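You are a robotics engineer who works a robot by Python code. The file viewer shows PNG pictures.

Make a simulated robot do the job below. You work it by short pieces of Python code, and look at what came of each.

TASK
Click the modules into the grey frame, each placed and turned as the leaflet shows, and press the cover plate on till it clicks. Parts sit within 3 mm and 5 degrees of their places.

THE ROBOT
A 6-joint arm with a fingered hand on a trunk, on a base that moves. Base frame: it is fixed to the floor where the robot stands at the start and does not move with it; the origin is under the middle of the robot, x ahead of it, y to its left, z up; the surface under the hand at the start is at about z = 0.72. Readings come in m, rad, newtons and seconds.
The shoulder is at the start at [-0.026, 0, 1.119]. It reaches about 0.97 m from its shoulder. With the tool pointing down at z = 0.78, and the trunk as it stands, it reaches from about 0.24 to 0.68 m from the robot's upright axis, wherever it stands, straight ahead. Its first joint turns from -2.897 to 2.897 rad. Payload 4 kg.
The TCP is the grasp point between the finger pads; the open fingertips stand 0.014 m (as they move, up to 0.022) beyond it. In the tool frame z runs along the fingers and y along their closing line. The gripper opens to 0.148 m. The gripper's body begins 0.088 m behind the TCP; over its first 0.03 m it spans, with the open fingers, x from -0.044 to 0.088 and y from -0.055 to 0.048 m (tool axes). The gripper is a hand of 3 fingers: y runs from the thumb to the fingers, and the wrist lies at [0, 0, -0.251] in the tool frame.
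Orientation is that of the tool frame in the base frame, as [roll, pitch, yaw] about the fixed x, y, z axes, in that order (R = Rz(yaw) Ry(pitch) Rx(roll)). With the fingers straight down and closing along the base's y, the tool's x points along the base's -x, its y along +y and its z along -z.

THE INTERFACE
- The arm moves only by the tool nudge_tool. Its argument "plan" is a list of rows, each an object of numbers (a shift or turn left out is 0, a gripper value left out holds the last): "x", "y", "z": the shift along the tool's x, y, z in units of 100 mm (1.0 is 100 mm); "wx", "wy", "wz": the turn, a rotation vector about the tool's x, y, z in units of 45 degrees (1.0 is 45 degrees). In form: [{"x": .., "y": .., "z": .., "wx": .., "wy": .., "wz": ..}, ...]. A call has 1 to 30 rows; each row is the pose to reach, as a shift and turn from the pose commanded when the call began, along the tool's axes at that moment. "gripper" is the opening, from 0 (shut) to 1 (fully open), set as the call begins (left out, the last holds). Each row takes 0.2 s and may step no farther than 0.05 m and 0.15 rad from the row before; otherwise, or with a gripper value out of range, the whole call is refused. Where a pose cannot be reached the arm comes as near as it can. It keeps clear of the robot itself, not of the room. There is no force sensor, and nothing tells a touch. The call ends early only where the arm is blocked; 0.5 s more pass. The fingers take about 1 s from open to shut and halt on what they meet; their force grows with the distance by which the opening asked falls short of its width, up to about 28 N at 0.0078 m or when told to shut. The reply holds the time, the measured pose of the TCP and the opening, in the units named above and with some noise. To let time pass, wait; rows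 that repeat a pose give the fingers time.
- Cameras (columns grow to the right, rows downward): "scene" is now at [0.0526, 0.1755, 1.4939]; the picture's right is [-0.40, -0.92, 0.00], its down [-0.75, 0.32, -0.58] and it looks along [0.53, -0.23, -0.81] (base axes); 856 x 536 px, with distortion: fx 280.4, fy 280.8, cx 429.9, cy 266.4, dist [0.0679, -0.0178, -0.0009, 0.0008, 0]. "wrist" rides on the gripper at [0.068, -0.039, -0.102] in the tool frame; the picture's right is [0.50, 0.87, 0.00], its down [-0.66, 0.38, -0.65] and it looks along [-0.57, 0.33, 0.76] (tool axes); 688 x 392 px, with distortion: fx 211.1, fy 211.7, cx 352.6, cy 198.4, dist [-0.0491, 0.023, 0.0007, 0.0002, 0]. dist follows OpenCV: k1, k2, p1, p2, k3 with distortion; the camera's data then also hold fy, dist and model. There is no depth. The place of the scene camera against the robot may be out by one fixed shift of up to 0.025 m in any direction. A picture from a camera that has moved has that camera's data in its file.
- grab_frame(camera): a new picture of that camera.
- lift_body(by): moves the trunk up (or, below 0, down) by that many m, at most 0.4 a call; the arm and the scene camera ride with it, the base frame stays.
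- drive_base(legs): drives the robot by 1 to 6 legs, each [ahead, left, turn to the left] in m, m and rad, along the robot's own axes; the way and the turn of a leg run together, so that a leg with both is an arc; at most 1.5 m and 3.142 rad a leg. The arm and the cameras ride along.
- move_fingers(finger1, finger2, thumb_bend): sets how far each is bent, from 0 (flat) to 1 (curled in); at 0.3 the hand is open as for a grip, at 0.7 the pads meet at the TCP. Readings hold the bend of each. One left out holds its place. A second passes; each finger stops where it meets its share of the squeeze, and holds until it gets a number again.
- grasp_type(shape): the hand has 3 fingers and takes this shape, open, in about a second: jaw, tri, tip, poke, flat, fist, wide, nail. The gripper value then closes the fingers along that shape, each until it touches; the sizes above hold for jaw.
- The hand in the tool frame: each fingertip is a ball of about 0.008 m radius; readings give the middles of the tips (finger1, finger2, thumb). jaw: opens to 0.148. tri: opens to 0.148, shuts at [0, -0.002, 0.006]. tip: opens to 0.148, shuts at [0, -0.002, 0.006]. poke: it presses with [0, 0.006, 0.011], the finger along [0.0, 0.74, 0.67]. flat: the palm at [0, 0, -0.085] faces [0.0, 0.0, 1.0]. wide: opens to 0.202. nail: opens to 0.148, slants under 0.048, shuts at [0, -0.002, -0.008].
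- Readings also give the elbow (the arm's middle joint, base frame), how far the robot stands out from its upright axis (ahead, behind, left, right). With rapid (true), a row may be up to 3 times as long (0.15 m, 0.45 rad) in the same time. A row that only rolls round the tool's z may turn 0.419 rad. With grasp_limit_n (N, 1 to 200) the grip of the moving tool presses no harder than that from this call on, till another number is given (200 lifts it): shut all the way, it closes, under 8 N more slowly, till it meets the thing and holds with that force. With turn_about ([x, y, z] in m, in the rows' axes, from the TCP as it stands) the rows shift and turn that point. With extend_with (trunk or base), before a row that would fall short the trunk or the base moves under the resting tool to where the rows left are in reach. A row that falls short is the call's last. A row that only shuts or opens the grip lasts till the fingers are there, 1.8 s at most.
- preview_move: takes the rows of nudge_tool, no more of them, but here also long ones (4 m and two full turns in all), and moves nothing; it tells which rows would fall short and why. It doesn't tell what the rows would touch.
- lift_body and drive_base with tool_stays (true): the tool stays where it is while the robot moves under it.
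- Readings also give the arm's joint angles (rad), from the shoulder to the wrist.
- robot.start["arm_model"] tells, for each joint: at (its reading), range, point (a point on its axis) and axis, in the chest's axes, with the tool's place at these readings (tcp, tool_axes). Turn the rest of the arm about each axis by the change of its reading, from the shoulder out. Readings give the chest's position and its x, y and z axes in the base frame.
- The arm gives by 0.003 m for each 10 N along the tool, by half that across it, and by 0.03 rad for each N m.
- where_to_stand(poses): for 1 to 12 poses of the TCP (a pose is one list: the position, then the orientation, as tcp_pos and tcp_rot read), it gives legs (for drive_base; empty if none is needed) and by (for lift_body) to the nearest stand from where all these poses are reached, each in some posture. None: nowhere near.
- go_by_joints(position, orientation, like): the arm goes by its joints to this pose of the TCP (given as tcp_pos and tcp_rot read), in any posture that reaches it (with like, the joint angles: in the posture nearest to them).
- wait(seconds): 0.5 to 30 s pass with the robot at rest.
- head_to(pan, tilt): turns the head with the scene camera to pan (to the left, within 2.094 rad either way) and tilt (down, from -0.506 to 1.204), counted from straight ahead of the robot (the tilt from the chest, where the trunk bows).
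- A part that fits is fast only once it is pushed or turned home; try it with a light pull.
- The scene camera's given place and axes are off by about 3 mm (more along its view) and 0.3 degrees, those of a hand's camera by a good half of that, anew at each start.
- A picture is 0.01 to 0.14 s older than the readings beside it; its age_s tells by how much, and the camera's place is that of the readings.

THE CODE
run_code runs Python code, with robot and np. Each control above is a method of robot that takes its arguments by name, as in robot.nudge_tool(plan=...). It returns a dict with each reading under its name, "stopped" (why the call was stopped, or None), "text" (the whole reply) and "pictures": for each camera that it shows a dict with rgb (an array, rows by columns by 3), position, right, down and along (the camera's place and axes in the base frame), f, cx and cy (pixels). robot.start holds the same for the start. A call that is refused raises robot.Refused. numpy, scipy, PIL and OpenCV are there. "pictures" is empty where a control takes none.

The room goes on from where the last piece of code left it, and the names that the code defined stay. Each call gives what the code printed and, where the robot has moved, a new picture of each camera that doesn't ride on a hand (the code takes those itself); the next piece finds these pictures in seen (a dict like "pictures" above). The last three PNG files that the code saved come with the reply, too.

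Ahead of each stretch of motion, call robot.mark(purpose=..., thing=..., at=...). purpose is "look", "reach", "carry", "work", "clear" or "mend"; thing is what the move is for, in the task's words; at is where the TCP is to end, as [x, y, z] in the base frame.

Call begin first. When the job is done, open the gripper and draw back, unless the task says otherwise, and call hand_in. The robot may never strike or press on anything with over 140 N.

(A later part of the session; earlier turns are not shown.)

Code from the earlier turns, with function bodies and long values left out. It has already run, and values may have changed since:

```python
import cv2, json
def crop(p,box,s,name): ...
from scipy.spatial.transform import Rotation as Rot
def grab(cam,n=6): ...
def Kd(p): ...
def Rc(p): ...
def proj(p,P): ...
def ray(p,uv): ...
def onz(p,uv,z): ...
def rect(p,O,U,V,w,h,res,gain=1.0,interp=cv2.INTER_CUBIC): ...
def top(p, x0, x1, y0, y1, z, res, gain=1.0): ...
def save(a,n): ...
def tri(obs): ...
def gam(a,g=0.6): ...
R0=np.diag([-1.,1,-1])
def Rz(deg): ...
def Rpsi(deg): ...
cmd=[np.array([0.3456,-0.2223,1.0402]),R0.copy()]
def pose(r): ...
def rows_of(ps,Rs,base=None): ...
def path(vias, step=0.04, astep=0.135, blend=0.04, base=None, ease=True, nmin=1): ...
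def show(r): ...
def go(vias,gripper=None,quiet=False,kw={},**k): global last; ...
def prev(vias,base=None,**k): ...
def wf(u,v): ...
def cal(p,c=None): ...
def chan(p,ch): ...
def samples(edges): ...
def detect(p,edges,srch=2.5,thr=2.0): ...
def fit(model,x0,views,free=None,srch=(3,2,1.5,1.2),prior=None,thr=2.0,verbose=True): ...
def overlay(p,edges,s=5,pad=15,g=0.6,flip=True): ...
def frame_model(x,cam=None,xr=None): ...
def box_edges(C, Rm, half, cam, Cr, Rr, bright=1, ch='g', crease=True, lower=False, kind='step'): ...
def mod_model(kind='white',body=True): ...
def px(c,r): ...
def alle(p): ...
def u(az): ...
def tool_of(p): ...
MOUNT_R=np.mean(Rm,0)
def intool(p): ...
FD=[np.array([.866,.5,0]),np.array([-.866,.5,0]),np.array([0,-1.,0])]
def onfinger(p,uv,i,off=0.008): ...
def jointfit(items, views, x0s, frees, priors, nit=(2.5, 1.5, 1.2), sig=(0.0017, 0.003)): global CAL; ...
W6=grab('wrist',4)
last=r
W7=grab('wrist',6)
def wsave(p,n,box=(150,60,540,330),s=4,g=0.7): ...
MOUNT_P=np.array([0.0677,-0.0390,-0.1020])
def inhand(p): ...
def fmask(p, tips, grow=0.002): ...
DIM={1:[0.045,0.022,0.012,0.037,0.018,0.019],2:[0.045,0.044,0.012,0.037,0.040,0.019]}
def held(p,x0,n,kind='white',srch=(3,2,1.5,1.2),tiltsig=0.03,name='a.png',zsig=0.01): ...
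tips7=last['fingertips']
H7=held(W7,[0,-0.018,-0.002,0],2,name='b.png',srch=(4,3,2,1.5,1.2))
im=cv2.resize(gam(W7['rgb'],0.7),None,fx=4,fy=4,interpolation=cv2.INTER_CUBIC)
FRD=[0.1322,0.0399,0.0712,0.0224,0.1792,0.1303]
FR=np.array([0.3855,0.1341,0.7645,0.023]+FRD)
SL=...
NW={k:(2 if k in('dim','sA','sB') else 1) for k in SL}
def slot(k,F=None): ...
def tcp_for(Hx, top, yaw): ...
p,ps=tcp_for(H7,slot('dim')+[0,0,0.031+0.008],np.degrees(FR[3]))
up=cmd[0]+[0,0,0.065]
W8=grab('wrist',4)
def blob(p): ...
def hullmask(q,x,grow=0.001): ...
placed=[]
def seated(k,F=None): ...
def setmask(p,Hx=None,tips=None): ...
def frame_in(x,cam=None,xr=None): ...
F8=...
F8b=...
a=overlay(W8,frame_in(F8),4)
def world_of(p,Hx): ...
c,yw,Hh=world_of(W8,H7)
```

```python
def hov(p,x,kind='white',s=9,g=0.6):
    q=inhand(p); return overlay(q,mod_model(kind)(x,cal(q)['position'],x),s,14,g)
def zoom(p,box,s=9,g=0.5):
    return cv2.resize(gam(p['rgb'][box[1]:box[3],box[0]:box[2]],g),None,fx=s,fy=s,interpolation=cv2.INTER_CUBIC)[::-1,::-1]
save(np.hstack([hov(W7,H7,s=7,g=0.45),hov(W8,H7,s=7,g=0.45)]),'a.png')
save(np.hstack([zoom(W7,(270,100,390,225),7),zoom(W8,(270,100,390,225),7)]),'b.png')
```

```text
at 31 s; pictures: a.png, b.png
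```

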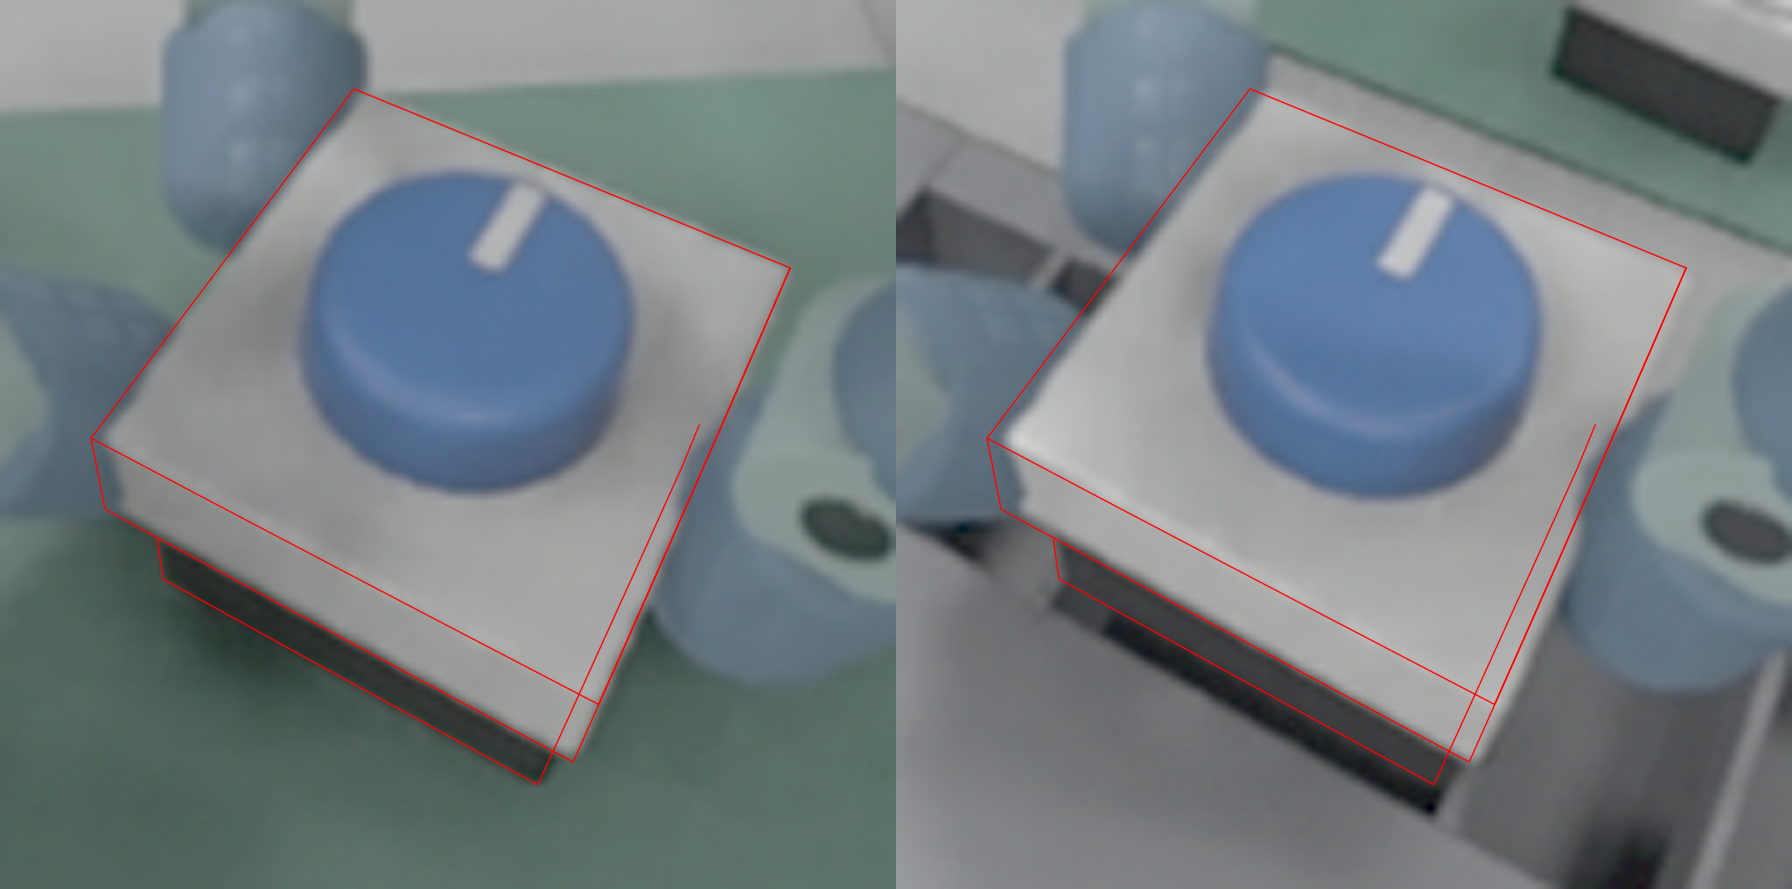

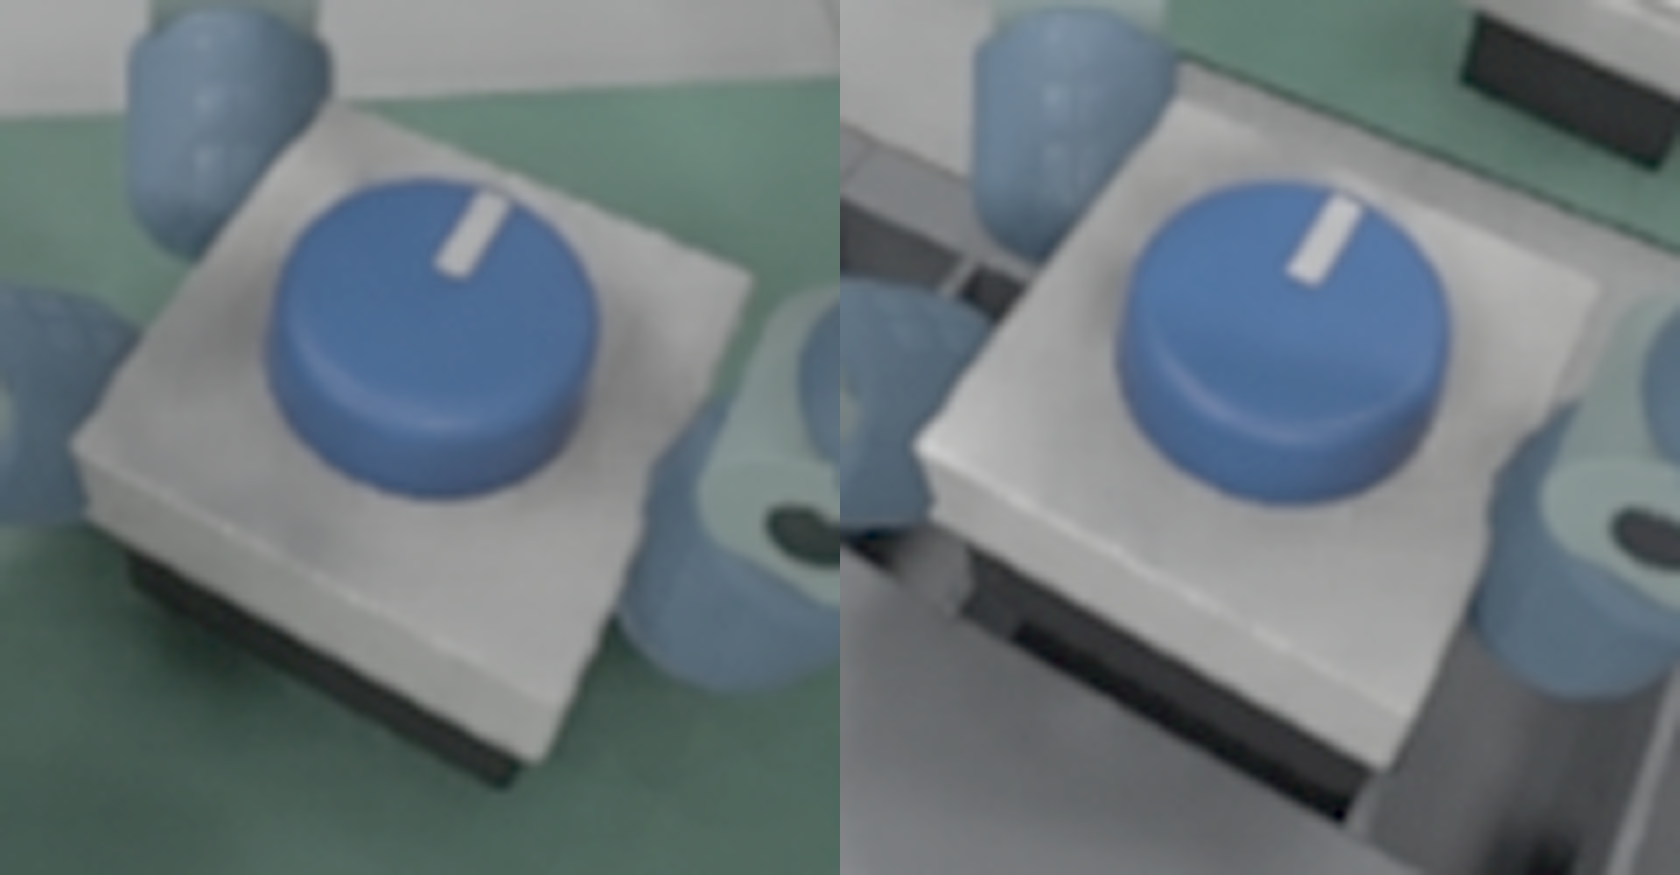

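```python
hover=cmd[0].copy()
go([(hover+[0.0006,0.0006,-0.004],cmd[1]),(hover+[0.0006,0.0006,-0.021],cmd[1])],step=0.007,blend=0.002)
print(last['fingertips'])
W9=grab('wrist',4); print(blob(W9),tool_of(W9)[0])
save(np.hstack([zoom(W8,(250,80,410,235),5),zoom(W9,(250,80,410,235),5)]),'b.png')
```

```text
t 32.0 stop None tcp [0.4224 0.1523 0.7874] err mm [-0.3  0.6  3.8] deg [ 0.15 -0.05  0.22] grip 0.0393 bend [0.65, 0.65, 0.55] q [0.082, 0.634, 0.0, 2.117, 0.051, 0.253, -1.724]
[[0.0134, 0.0114, 0.0055], [-0.0121, 0.0111, 0.0065], [0.0008, -0.0421, 0.007]]
(np.float64(326.39083386378104), np.float64(174.52132399745386), 1571) [0.42149728 0.15145942 0.78627329]
at 32 s; pictures: scene, b.png
```

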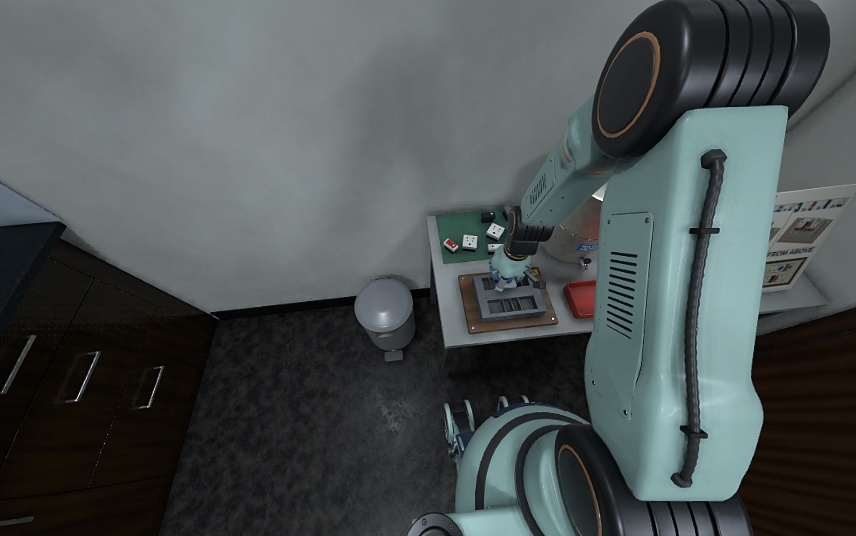

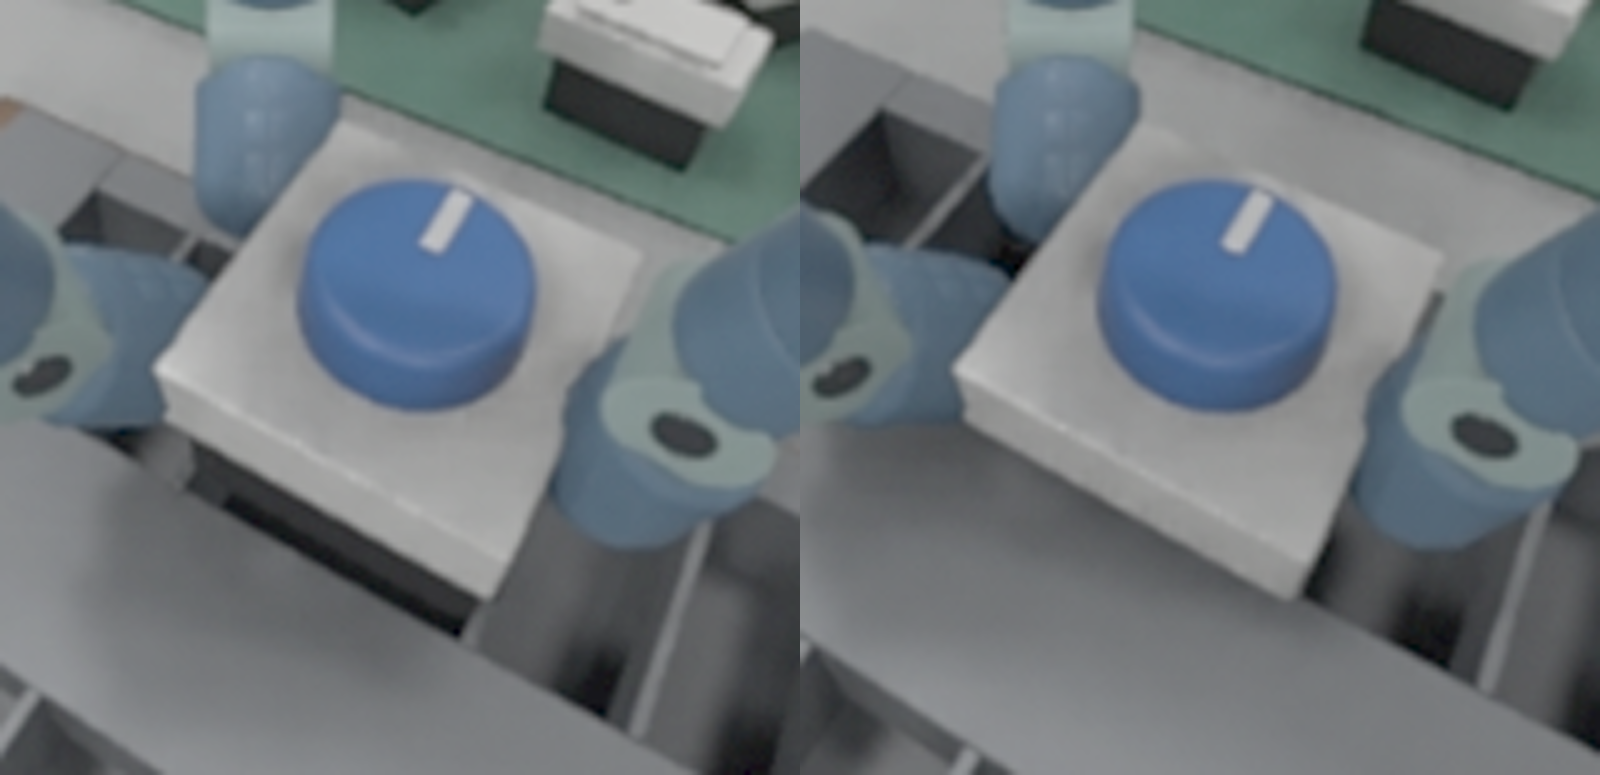

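```python
robot.mark(purpose="work",thing="dimmer module",at=list(cmd[0]-[0,0,0.005]))
go([(hover+[0.0006,0.0006,-0.033],cmd[1])],step=0.004)
print(last['fingertips'])
W10=grab('wrist',4); print(blob(W10),tool_of(W10)[0])
save(np.hstack([zoom(W9,(250,80,410,235),5),zoom(W10,(250,80,410,235),5)]),'b.png')
def relfit(p,Hx,k,srch=(4,3,2,1.5),name=None):
    setmask(p,Hx)
    F=fit(frame_in,list(FR)+[0,0],[p],free=[0,1,2,3,10,11],srch=srch,prior=[.003,.003,.003,.01]+[1]*6+[.002,.002],thr=1.2)
    c,yw,Hh=world_of(p,Hx); d=slot(k,F)+[0,0,0.012]-c
    print('frame',np.round(F[:3],4),np.round(np.degrees(F[[3,10,11]]),2),'seat - module mm',np.round(d*1000,1),'dyaw',np.round((np.degrees(F[3])-yw+90)%180-90,1))
    if name: save(overlay(p,frame_in(F),3),name)
    return F,d,(np.degrees(F[3])-yw+90)%180-90
FR[:]=[0.3857,0.1339,0.7655,0.022,0.1326,0.0398,0.0714,0.0224,0.1794,0.1302]
relfit(W9,H7,'dim'); H10=held(W10,H7,2,tiltsig=0.01); relfit(W10,H10,'dim');
```

```text
t 33.0 stop None tcp [0.4231 0.153  0.785 ] err mm [ 0.4  1.3 13.4] deg [ 0.44 -0.16  0.17] grip 0.0394 bend [0.65, 0.66, 0.55] q [0.084, 0.637, 0.0, 2.114, 0.075, 0.253, -1.749]
[[0.0135, 0.01, 0.0071], [-0.012, 0.0101, 0.0071], [0.0, -0.043, 0.0074]]
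(np.float64(325.89974457215834), np.float64(173.65644955300127), 1566) [0.4216063  0.15244047 0.78622852]
n 133 med res px 0.105
frame [0.3857 0.1344 0.7674] [1.35 0.14 0.08] seat - module mm [ 0.8  0.  -5.8] dyaw -0.2
n 66 med res px 0.114
held mm [ -0.9 -17.8  -2.6] yaw 0.0 tilt [ 1.7 -0.9]
n 132 med res px 0.11
frame [0.3852 0.1348 0.7674] [1.29 0.16 0.19] seat - module mm [-0.1  0.9 -4.1] dyaw 0.2
at 33 s; pictures: scene, b.png, a.png
```

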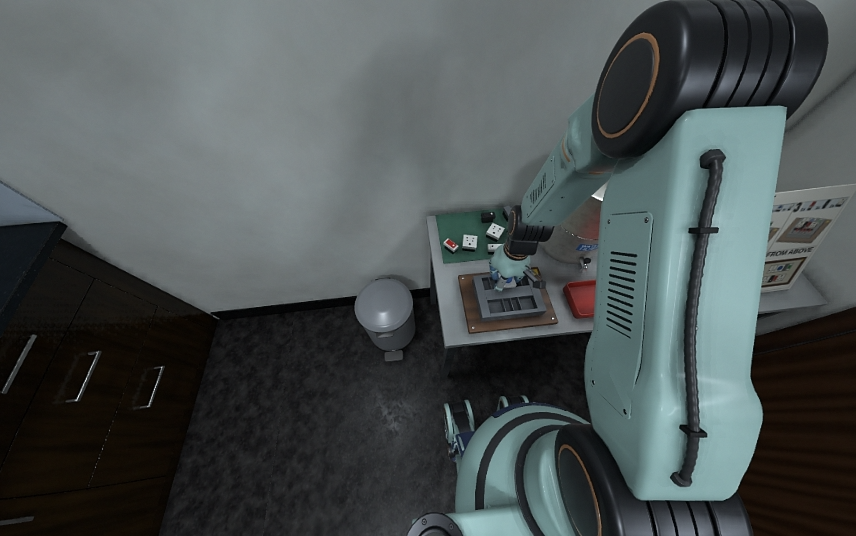

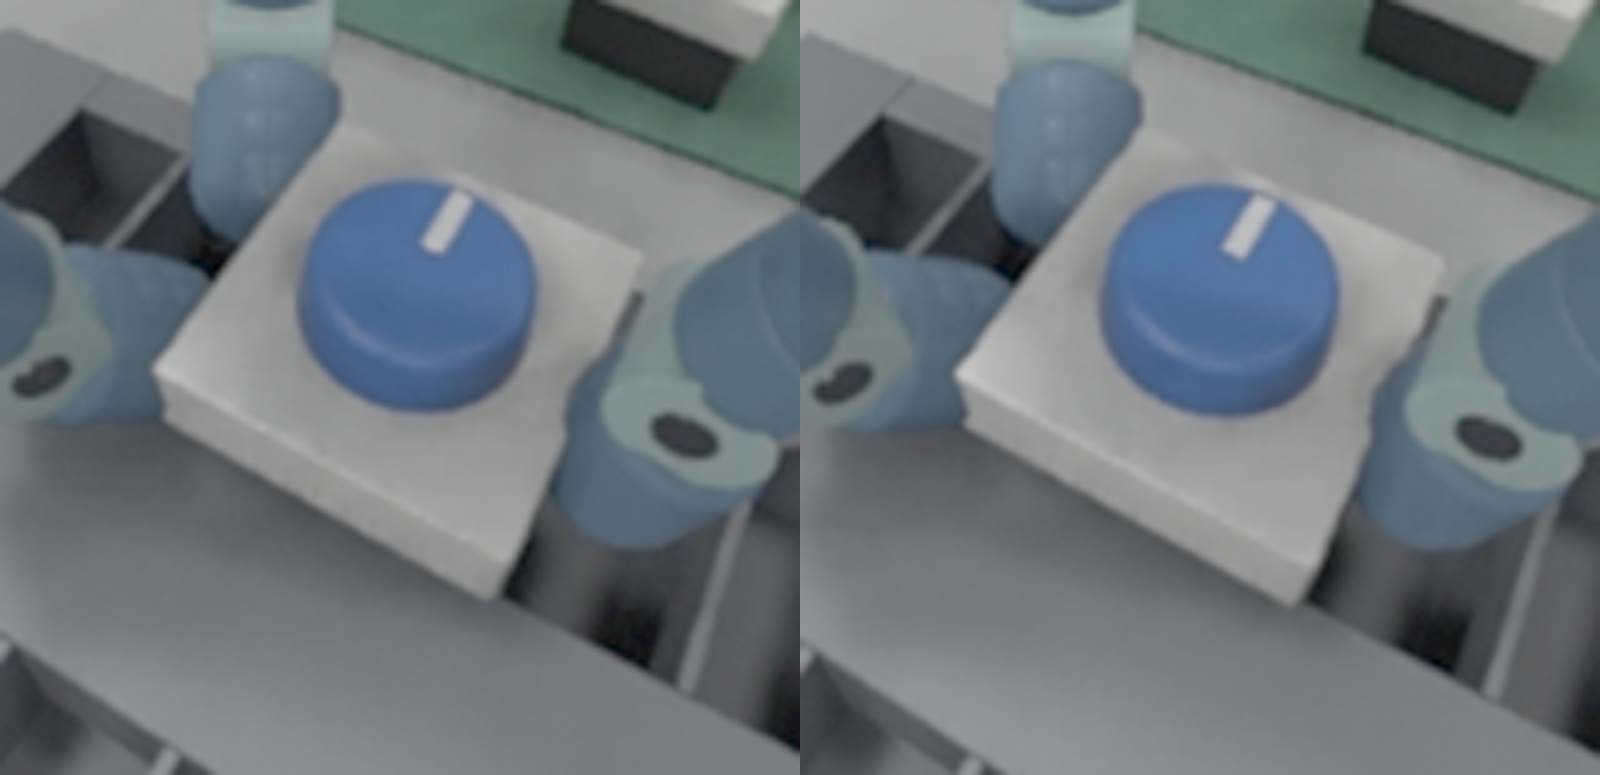

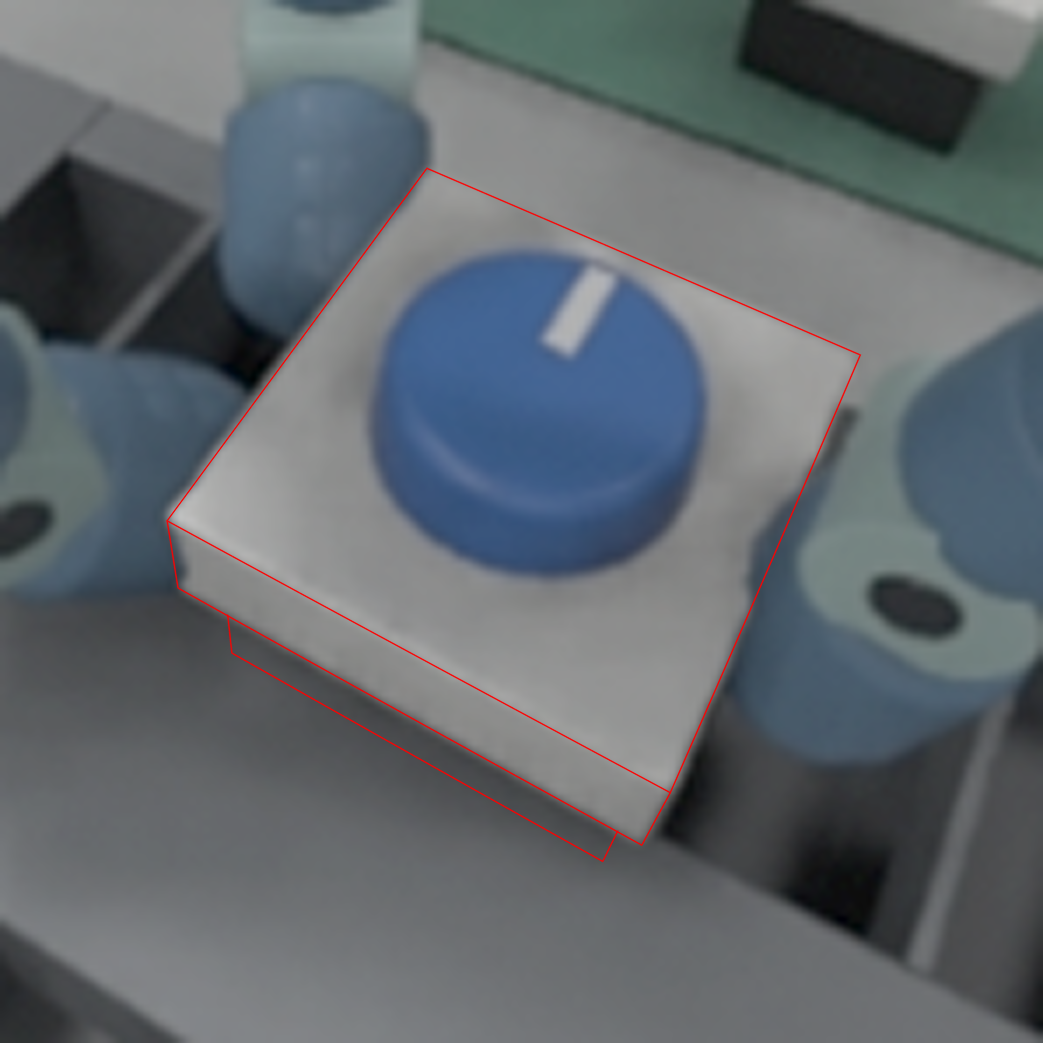

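```python
q=cal(W8); s=7; box=(340,0,520,140)
im=cv2.resize(gam(W8['rgb'][box[1]:box[3],box[0]:box[2]],0.5),None,fx=s,fy=s,interpolation=cv2.INTER_CUBIC)
im0=im.copy()
F=F8b; t=np.degrees(F[3])
for a in (-F[6]/2-F[5]/2,-F[6]/2+F[5]/2):
  for b in (F[4]/2,F[7]-0.001,-0.001):
    C=F[:3]+u(t)*a+u(t+90)*b
    for d,col in((0,(255,255,0)),(0.010,(255,0,0)),(0.015,(0,255,0)),(0.020,(0,200,255)),(0.025,(255,0,255))):
        c=proj(q,C-[0,0,d]); cv2.circle(im,tuple(np.round((c-box[:2]+.5)*s).astype(int).tolist()),3,col,-1)
save(im[::-1,::-1],'a.png')
```

```text
at 33 s; pictures: a.png
```

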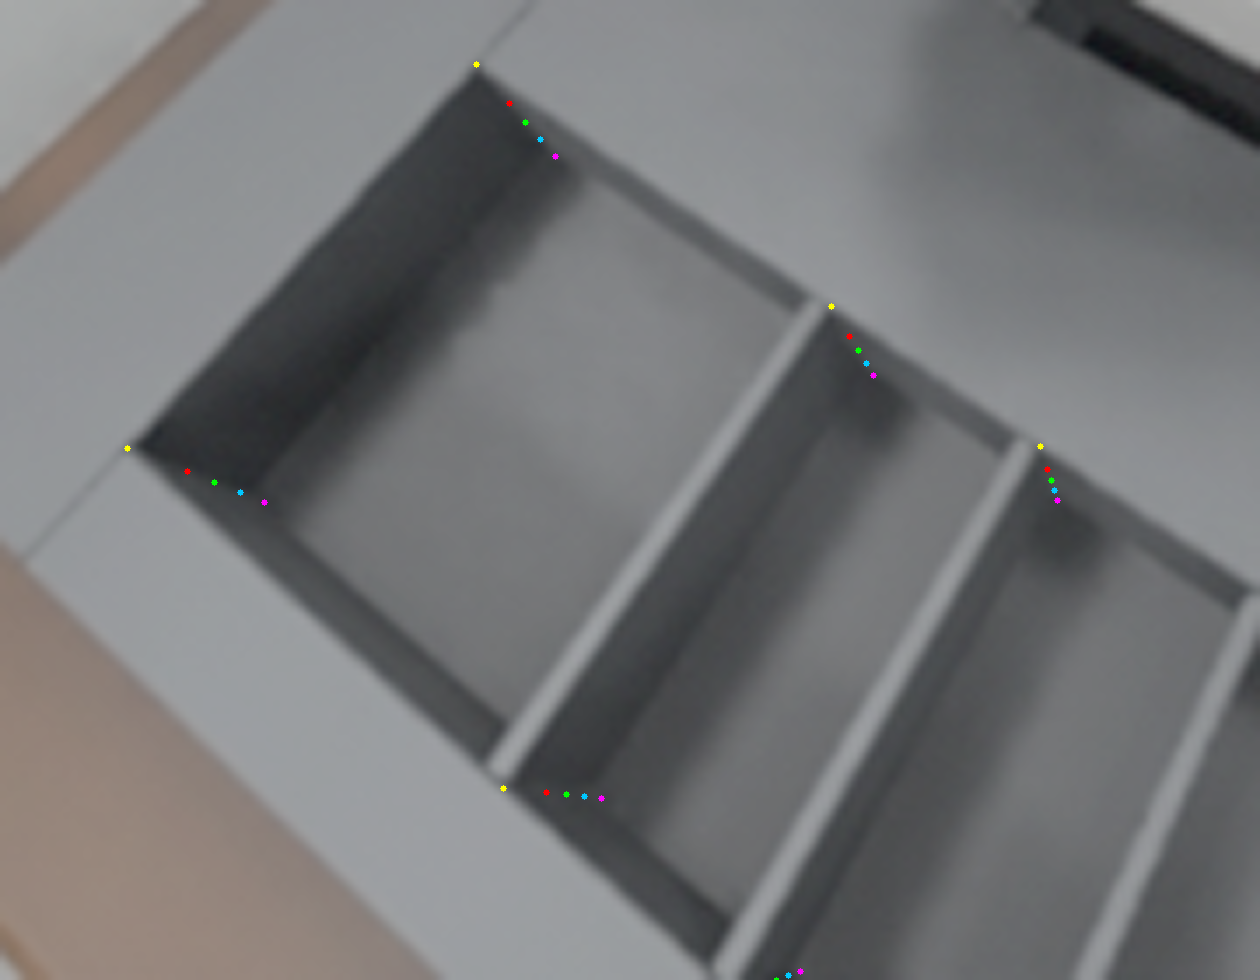

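```python
go([(hover+[0.0006,0.0006,-0.039],cmd[1])],step=0.003)
print(last['fingertips']); print(last['text'])
W11=grab('wrist',4); print(blob(W11),tool_of(W11)[0])
save(np.hstack([zoom(W10,(250,80,410,235),5),zoom(W11,(250,80,410,235),5)]),'b.png')
H11=held(W11,H10,2,tiltsig=0.01,name=None); relfit(W11,H11,'dim');
```

```text
t 34.0 stop None tcp [0.4222 0.1522 0.7831] err mm [-0.5  0.5 17.5] deg [ 0.38 -0.16  0.05] grip 0.04 bend [0.65, 0.66, 0.55] q [0.082, 0.642, 0.0, 2.11, 0.065, 0.251, -1.733]
[[0.0123, 0.0109, 0.0046], [-0.0128, 0.0112, 0.0045], [-0.0003, -0.0416, 0.0078]]
time_s: 34.0
tcp_pos: [0.4222, 0.1522, 0.7831]
tcp_rot: [3.135, 0.003, -3.122]
grip_width: 0.04
shape: fingers
bend: [0.65, 0.66, 0.55]
fingertips: [[0.0123, 0.0109, 0.0046], [-0.0128, 0.0112, 0.0045], [-0.0003, -0.0416, 0.0078]]
joint angles: [0.082, 0.642, 0.0, 2.11, 0.065, 0.251, -1.733]
elbow: [0.3004, 0.1671, 1.3548]
joints allow a turn about the tool's z of: [4.712, -1.222]
trunk travel left (down, up): [-0.27, 0.047]
robot x, y, heading: [0.0374, 0.1866, 0.002]
stands out: [0.438, 0.284, 0.341, 0.26]
chest position: [-0.0208, 0.1859, 1.1238]
chest axes: [[0.9908, -0.0002, -0.135], [0.0002, 1.0, 0.0], [0.135, 0.0, 0.9908]]
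head pan, tilt: [-0.099, 1.051]
(np.float64(326.2594458438287), np.float64(175.09319899244332), 1588) [0.4215977  0.15119329 0.78442232]
n 58 med res px 0.134
held mm [ -0.5 -17.7  -2.2] yaw -0.8 tilt [ 0.6 -1.3]
n 132 med res px 0.101
frame [0.3855 0.1341 0.767 ] [1.39 0.18 0.03] seat - module mm [-0.3  1.5 -3.1] dyaw 1.2
at 34 s; pictures: scene, b.png
```

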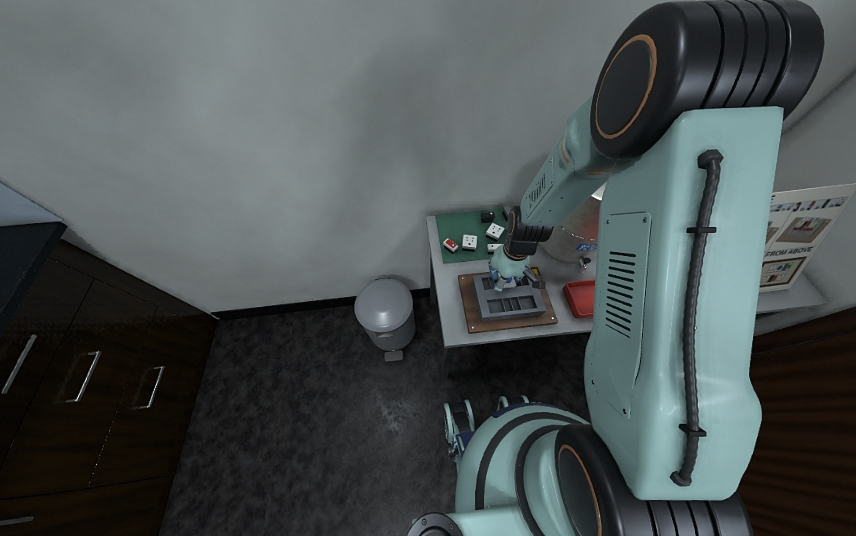

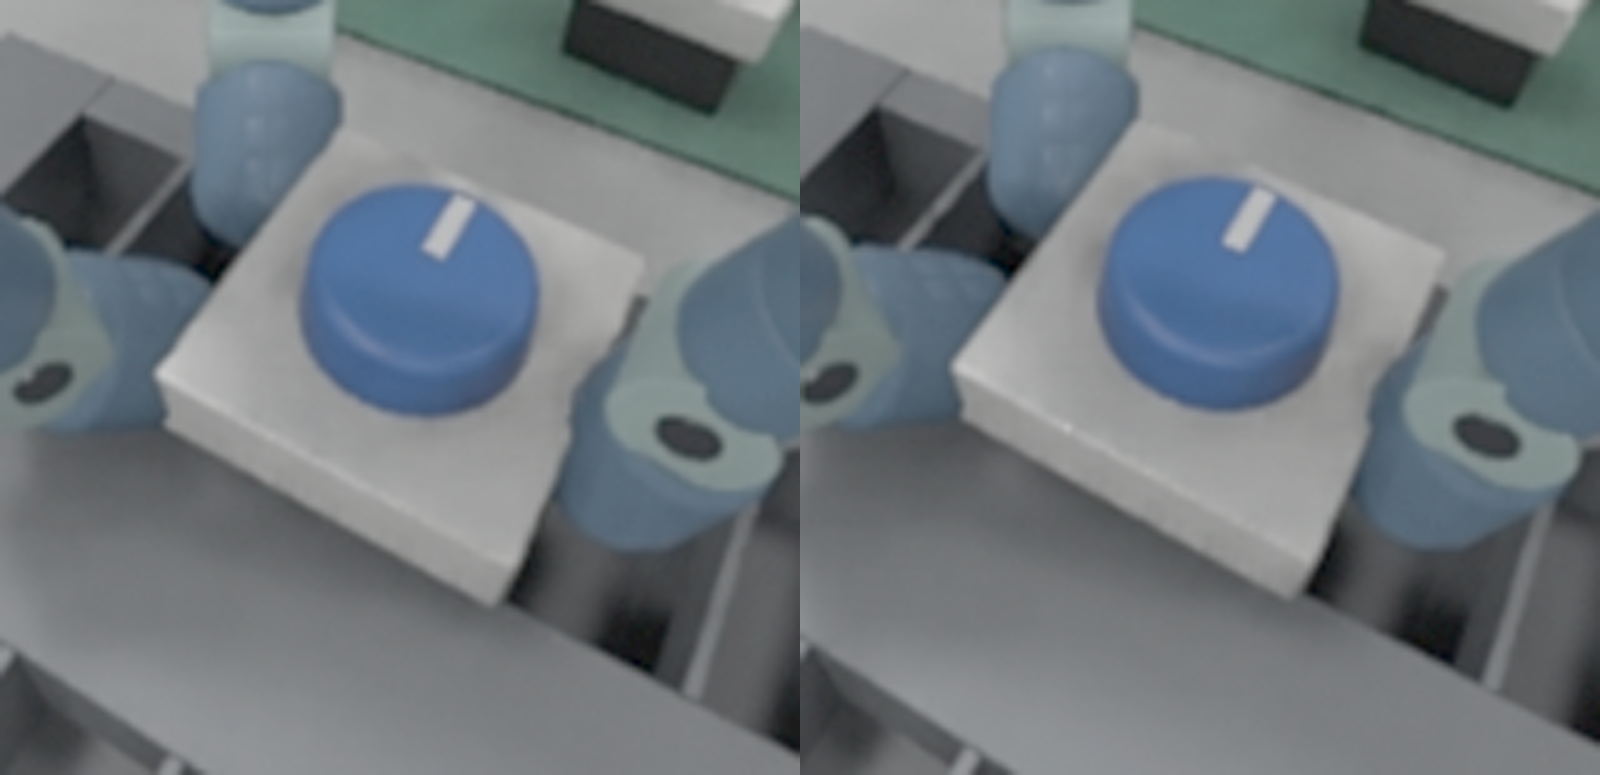

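```python
go([(hover+[0.0006,0.0006,-0.0155],cmd[1])],step=0.008)
print(last['fingertips'])
W12=grab('wrist',4); print(blob(W12),tool_of(W12)[0])
save(np.hstack([zoom(W11,(250,80,410,235),5),zoom(W12,(250,80,410,235),5)]),'b.png')
H12=held(W12,H10,2,tiltsig=0.01,name=None); relfit(W12,H12,'dim');
```

```text
t 35.3 stop None tcp [0.4222 0.1496 0.7873] err mm [-0.5 -2.1 -1.8] deg [0.03 0.   0.11] grip 0.0403 bend [0.64, 0.63, 0.56] q [0.082, 0.625, 0.0, 2.121, 0.035, 0.258, -1.707]
[[0.0138, 0.0134, 0.0072], [-0.0145, 0.014, 0.0066], [-0.0005, -0.0394, 0.0074]]
(np.float64(330.80766501064585), np.float64(176.7125621007807), 1409) [0.42122901 0.1487339  0.78844818]
n 57 med res px 0.106
held mm [ -0.1 -16.7  -3.6] yaw -0.2 tilt [-0.9 -0.6]
n 135 med res px 0.101
frame [0.3851 0.1335 0.7666] [1.39 0.01 0.18] seat - module mm [-0.7  2.4 -6.3] dyaw 0.4
at 35 s; pictures: scene, b.png
```

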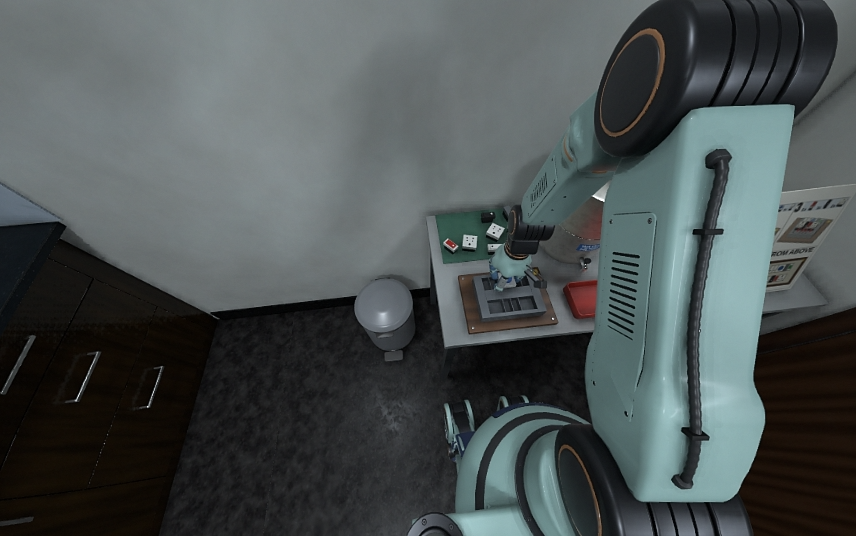

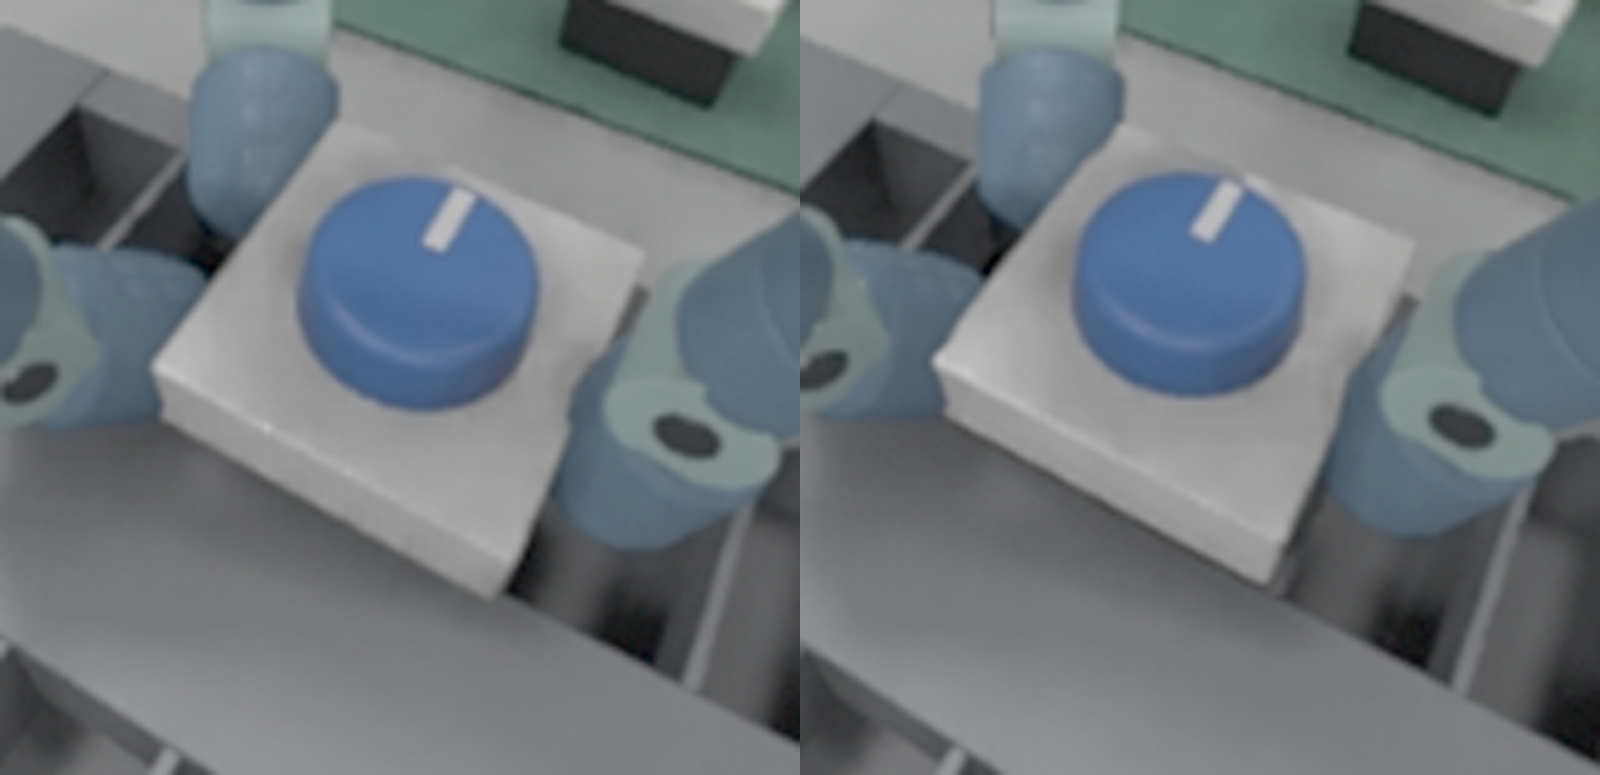

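```python
def held2(p,x0,n,kind='white',srch=(3,2,1.5,1.2),tiltsig=0.02,body=False,tips=None,dims=None):
    q=inhand(p); q['mask']=fmask(p,tips or last['fingertips'],-0.0015)
    x=list(x0[:4])+(dims or DIM[n])+list(x0[10:12] if len(x0)>10 else [0,0])
    x=fit(mod_model(kind,body),x,[q],free=[0,1,2,3,10,11],srch=srch,prior=[.01,.01,.01,.2]+[1]*6+[tiltsig]*2,thr=1.0)
    print('held mm',np.round(x[:3]*1000,1),'yaw',np.round(np.degrees(x[3]),1),'tilt',np.round(np.degrees(x[10:]),1))
    return x
H12=held2(W12,[0,-0.0145,-0.004,0],2,srch=(4,3,2,1.5,1.2)); relfit(W12,H12,'dim')
H11=held2(W11,[0,-0.017,-0.001,0],2,srch=(4,3,2,1.5,1.2)); relfit(W11,H11,'dim')
a,b=hov(W11,H11,s=7,g=0.45),hov(W12,H12,s=7,g=0.45); n=min(len(a),len(b))
save(np.hstack([a[:n],b[:n]]),'a.png')
# both pictures on the frame's plane
F11=relfit(W11,H11,'dim')[0];F12=relfit(W12,H12,'dim')[0];F9=relfit(W9,H11,'dim')[0]
def ontop(p,F,k,dz,half=0.04,res=0.00014,g=0.55):
    C=slot(k,F)+[0,0,dz]; t=np.degrees(F[3]); ex,ey=u(t),u(t+90)
    im=gam(rect(cal(p),C+ex*half+ey*half,-ey,-ex,2*half,2*half,res),g).copy()
    w=0.011*NW[k]; c=half/res
    cv2.rectangle(im,(int(round(c-w/res)),int(round(c-0.0225/res))),(int(round(c+w/res)),int(round(c+0.0225/res))),(255,0,0),1); return im
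save(np.vstack([np.hstack([ontop(p,F,'dim',dz) for p,F in((W9,F9),(W11,F11),(W12,F12))]) for dz in(0.012,0.016)]),'b.png')
```

```text
n 58 med res px 0.097
held mm [ -0.1 -13.6  -3.6] yaw 0.7 tilt [ 1.3 -0.7]
n 136 med res px 0.1
frame [0.3851 0.1335 0.7666] [1.39 0.02 0.18] seat - module mm [-0.6 -0.7 -6.3] dyaw -0.5
n 54 med res px 0.101
held mm [ -0.6 -17.4  -1.8] yaw 0.5 tilt [ 3.7 -1.5]
n 135 med res px 0.102
frame [0.3855 0.1341 0.767 ] [1.39 0.19 0.03] seat - module mm [-0.1  1.2 -3.5] dyaw -0.1
n 135 med res px 0.102
frame [0.3855 0.1341 0.767 ] [1.39 0.19 0.03] seat - module mm [-0.1  1.2 -3.5] dyaw -0.1
n 136 med res px 0.1
frame [0.3851 0.1335 0.7666] [1.39 0.02 0.18] seat - module mm [-0.6 -0.7 -6.3] dyaw -0.5
n 136 med res px 0.103
frame [0.3857 0.1344 0.7674] [1.35 0.12 0.11] seat - module mm [ 0.1  1.2 -5. ] dyaw -0.4
at 35 s; pictures: a.png, b.png
```

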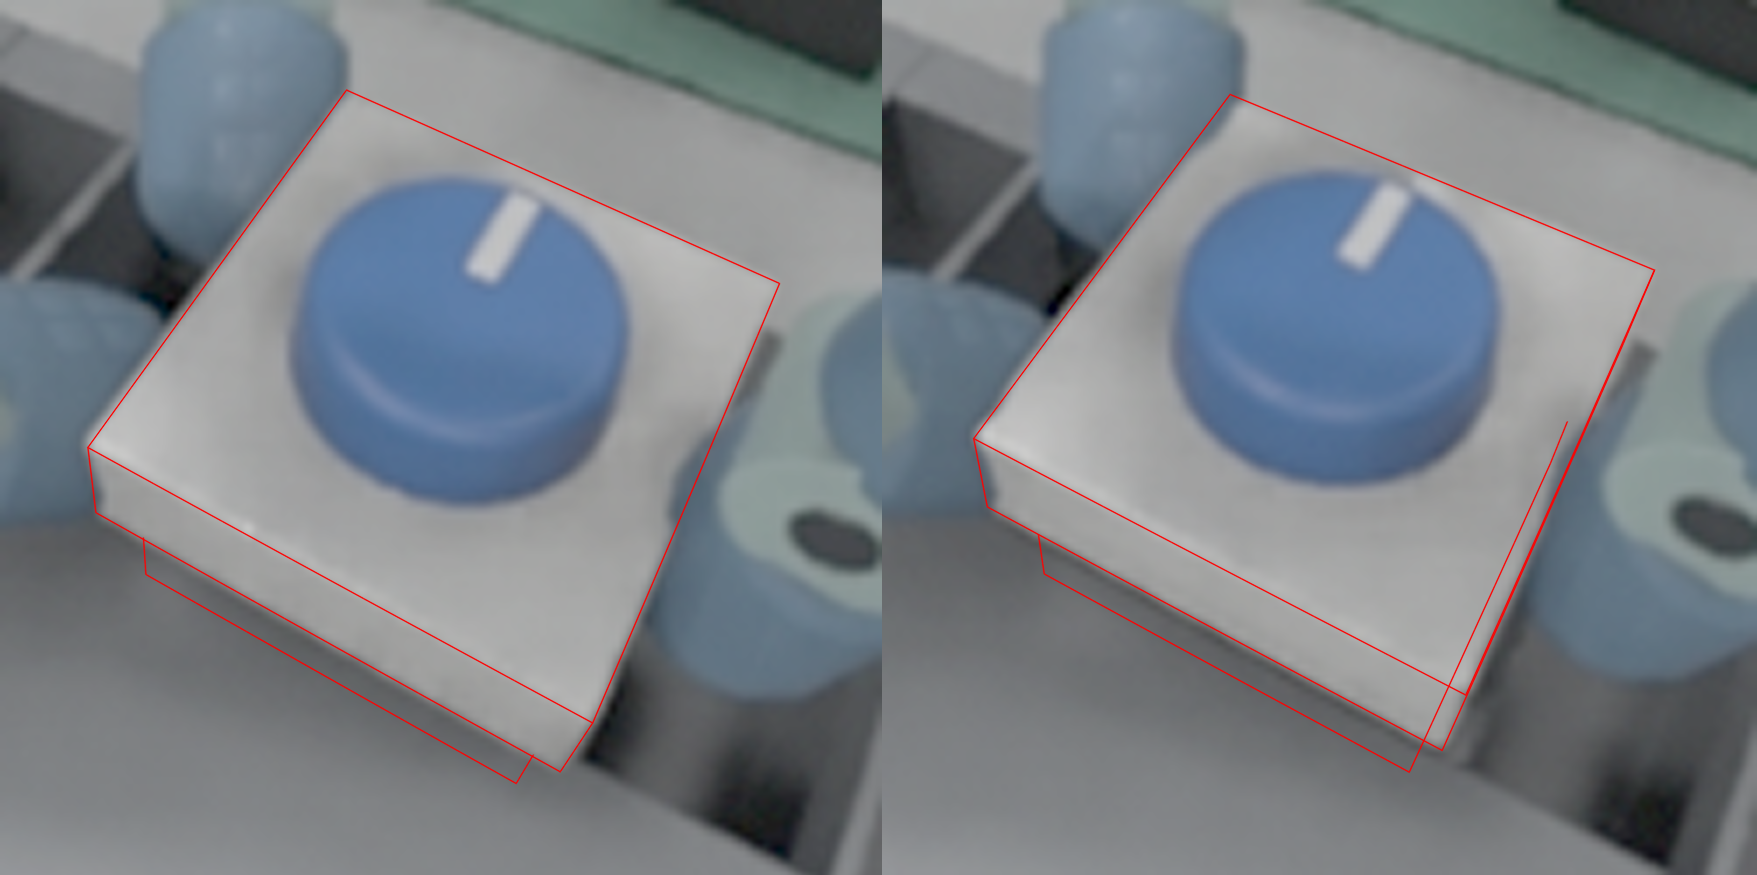

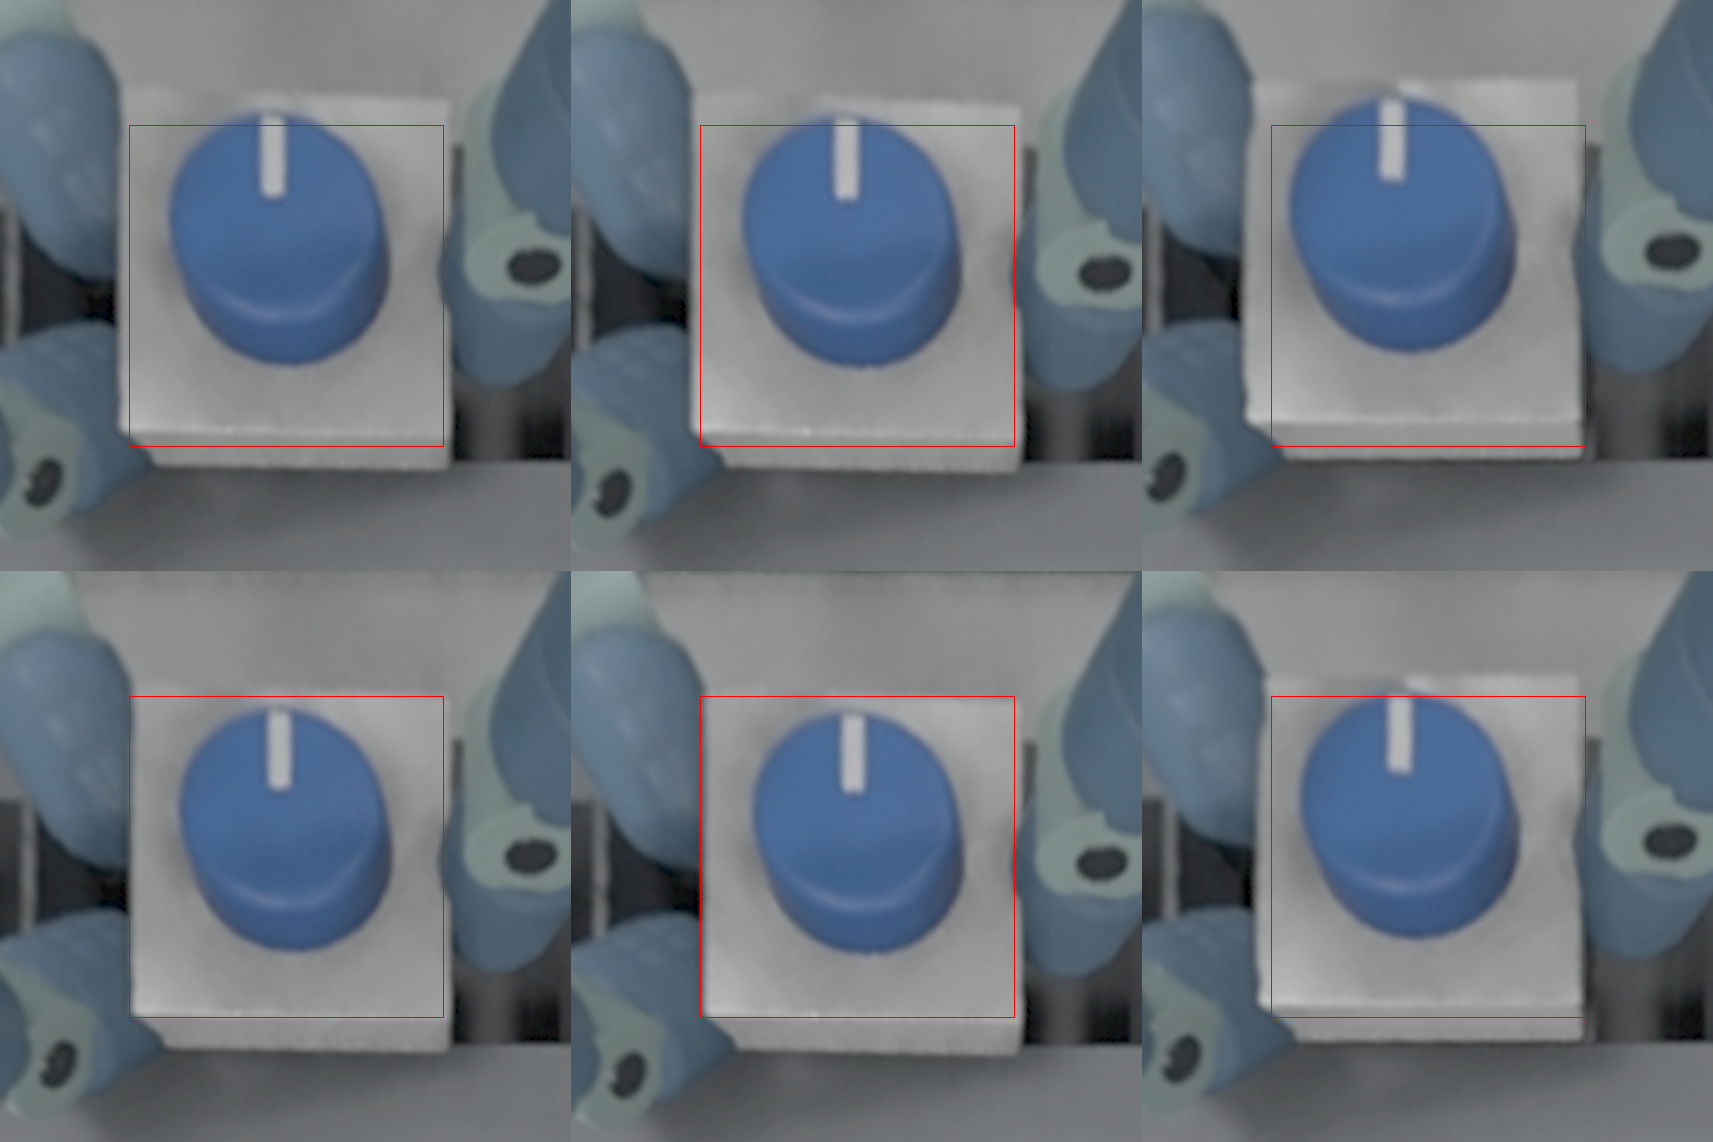

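```python
robot.mark(purpose="work",thing="dimmer module",at=[0.4215,0.135,0.80])
go([(hover+[0.0006,0.0006,-0.0180],cmd[1])],step=0.008)
r=robot.move_fingers(finger1=0.61,finger2=0.61,thumb_bend=0.42); last=r; show(r); print(r['fingertips'])
W13=grab('wrist',4)
H13=held2(W13,[0,-0.015,-0.004,0],2,srch=(5,3,2,1.5,1.2)); F13=relfit(W13,H13,'dim')[0]
save(hov(W13,H13,s=7,g=0.45),'a.png')
save(np.hstack([ontop(W13,F13,'dim',dz) for dz in(0.012,0.014,0.016)]),'b.png')
```

```text
t 35.8 stop None tcp [0.4217 0.1497 0.7876] err mm [-1. -2.  1.] deg [-0.32 -0.12  0.11] grip 0.0403 bend [0.64, 0.64, 0.56] q [0.082, 0.627, 0.0, 2.121, 0.026, 0.253, -1.698]
t 37.0 stop None tcp [0.421 0.152 0.788] err mm [-1.7  0.3  1.4] deg [-0.09 -0.23  0.11] grip 0.0618 bend [0.6, 0.61, 0.43] q [0.082, 0.627, 0.0, 2.122, 0.04, 0.253, -1.71]
[[0.0222, 0.0128, 0.006], [-0.0199, 0.0127, 0.0059], [-0.0003, -0.0598, 0.0064]]
n 73 med res px 0.106
held mm [ -1.5 -16.4  -7.2] yaw 0.1 tilt [ 0.6 -1.6]
n 137 med res px 0.101
frame [0.3857 0.1336 0.7673] [1.35 0.13 0.13] seat - module mm [ 0.5  0.6 -2.2] dyaw 0.1
at 37 s; pictures: scene, a.png, b.png
```

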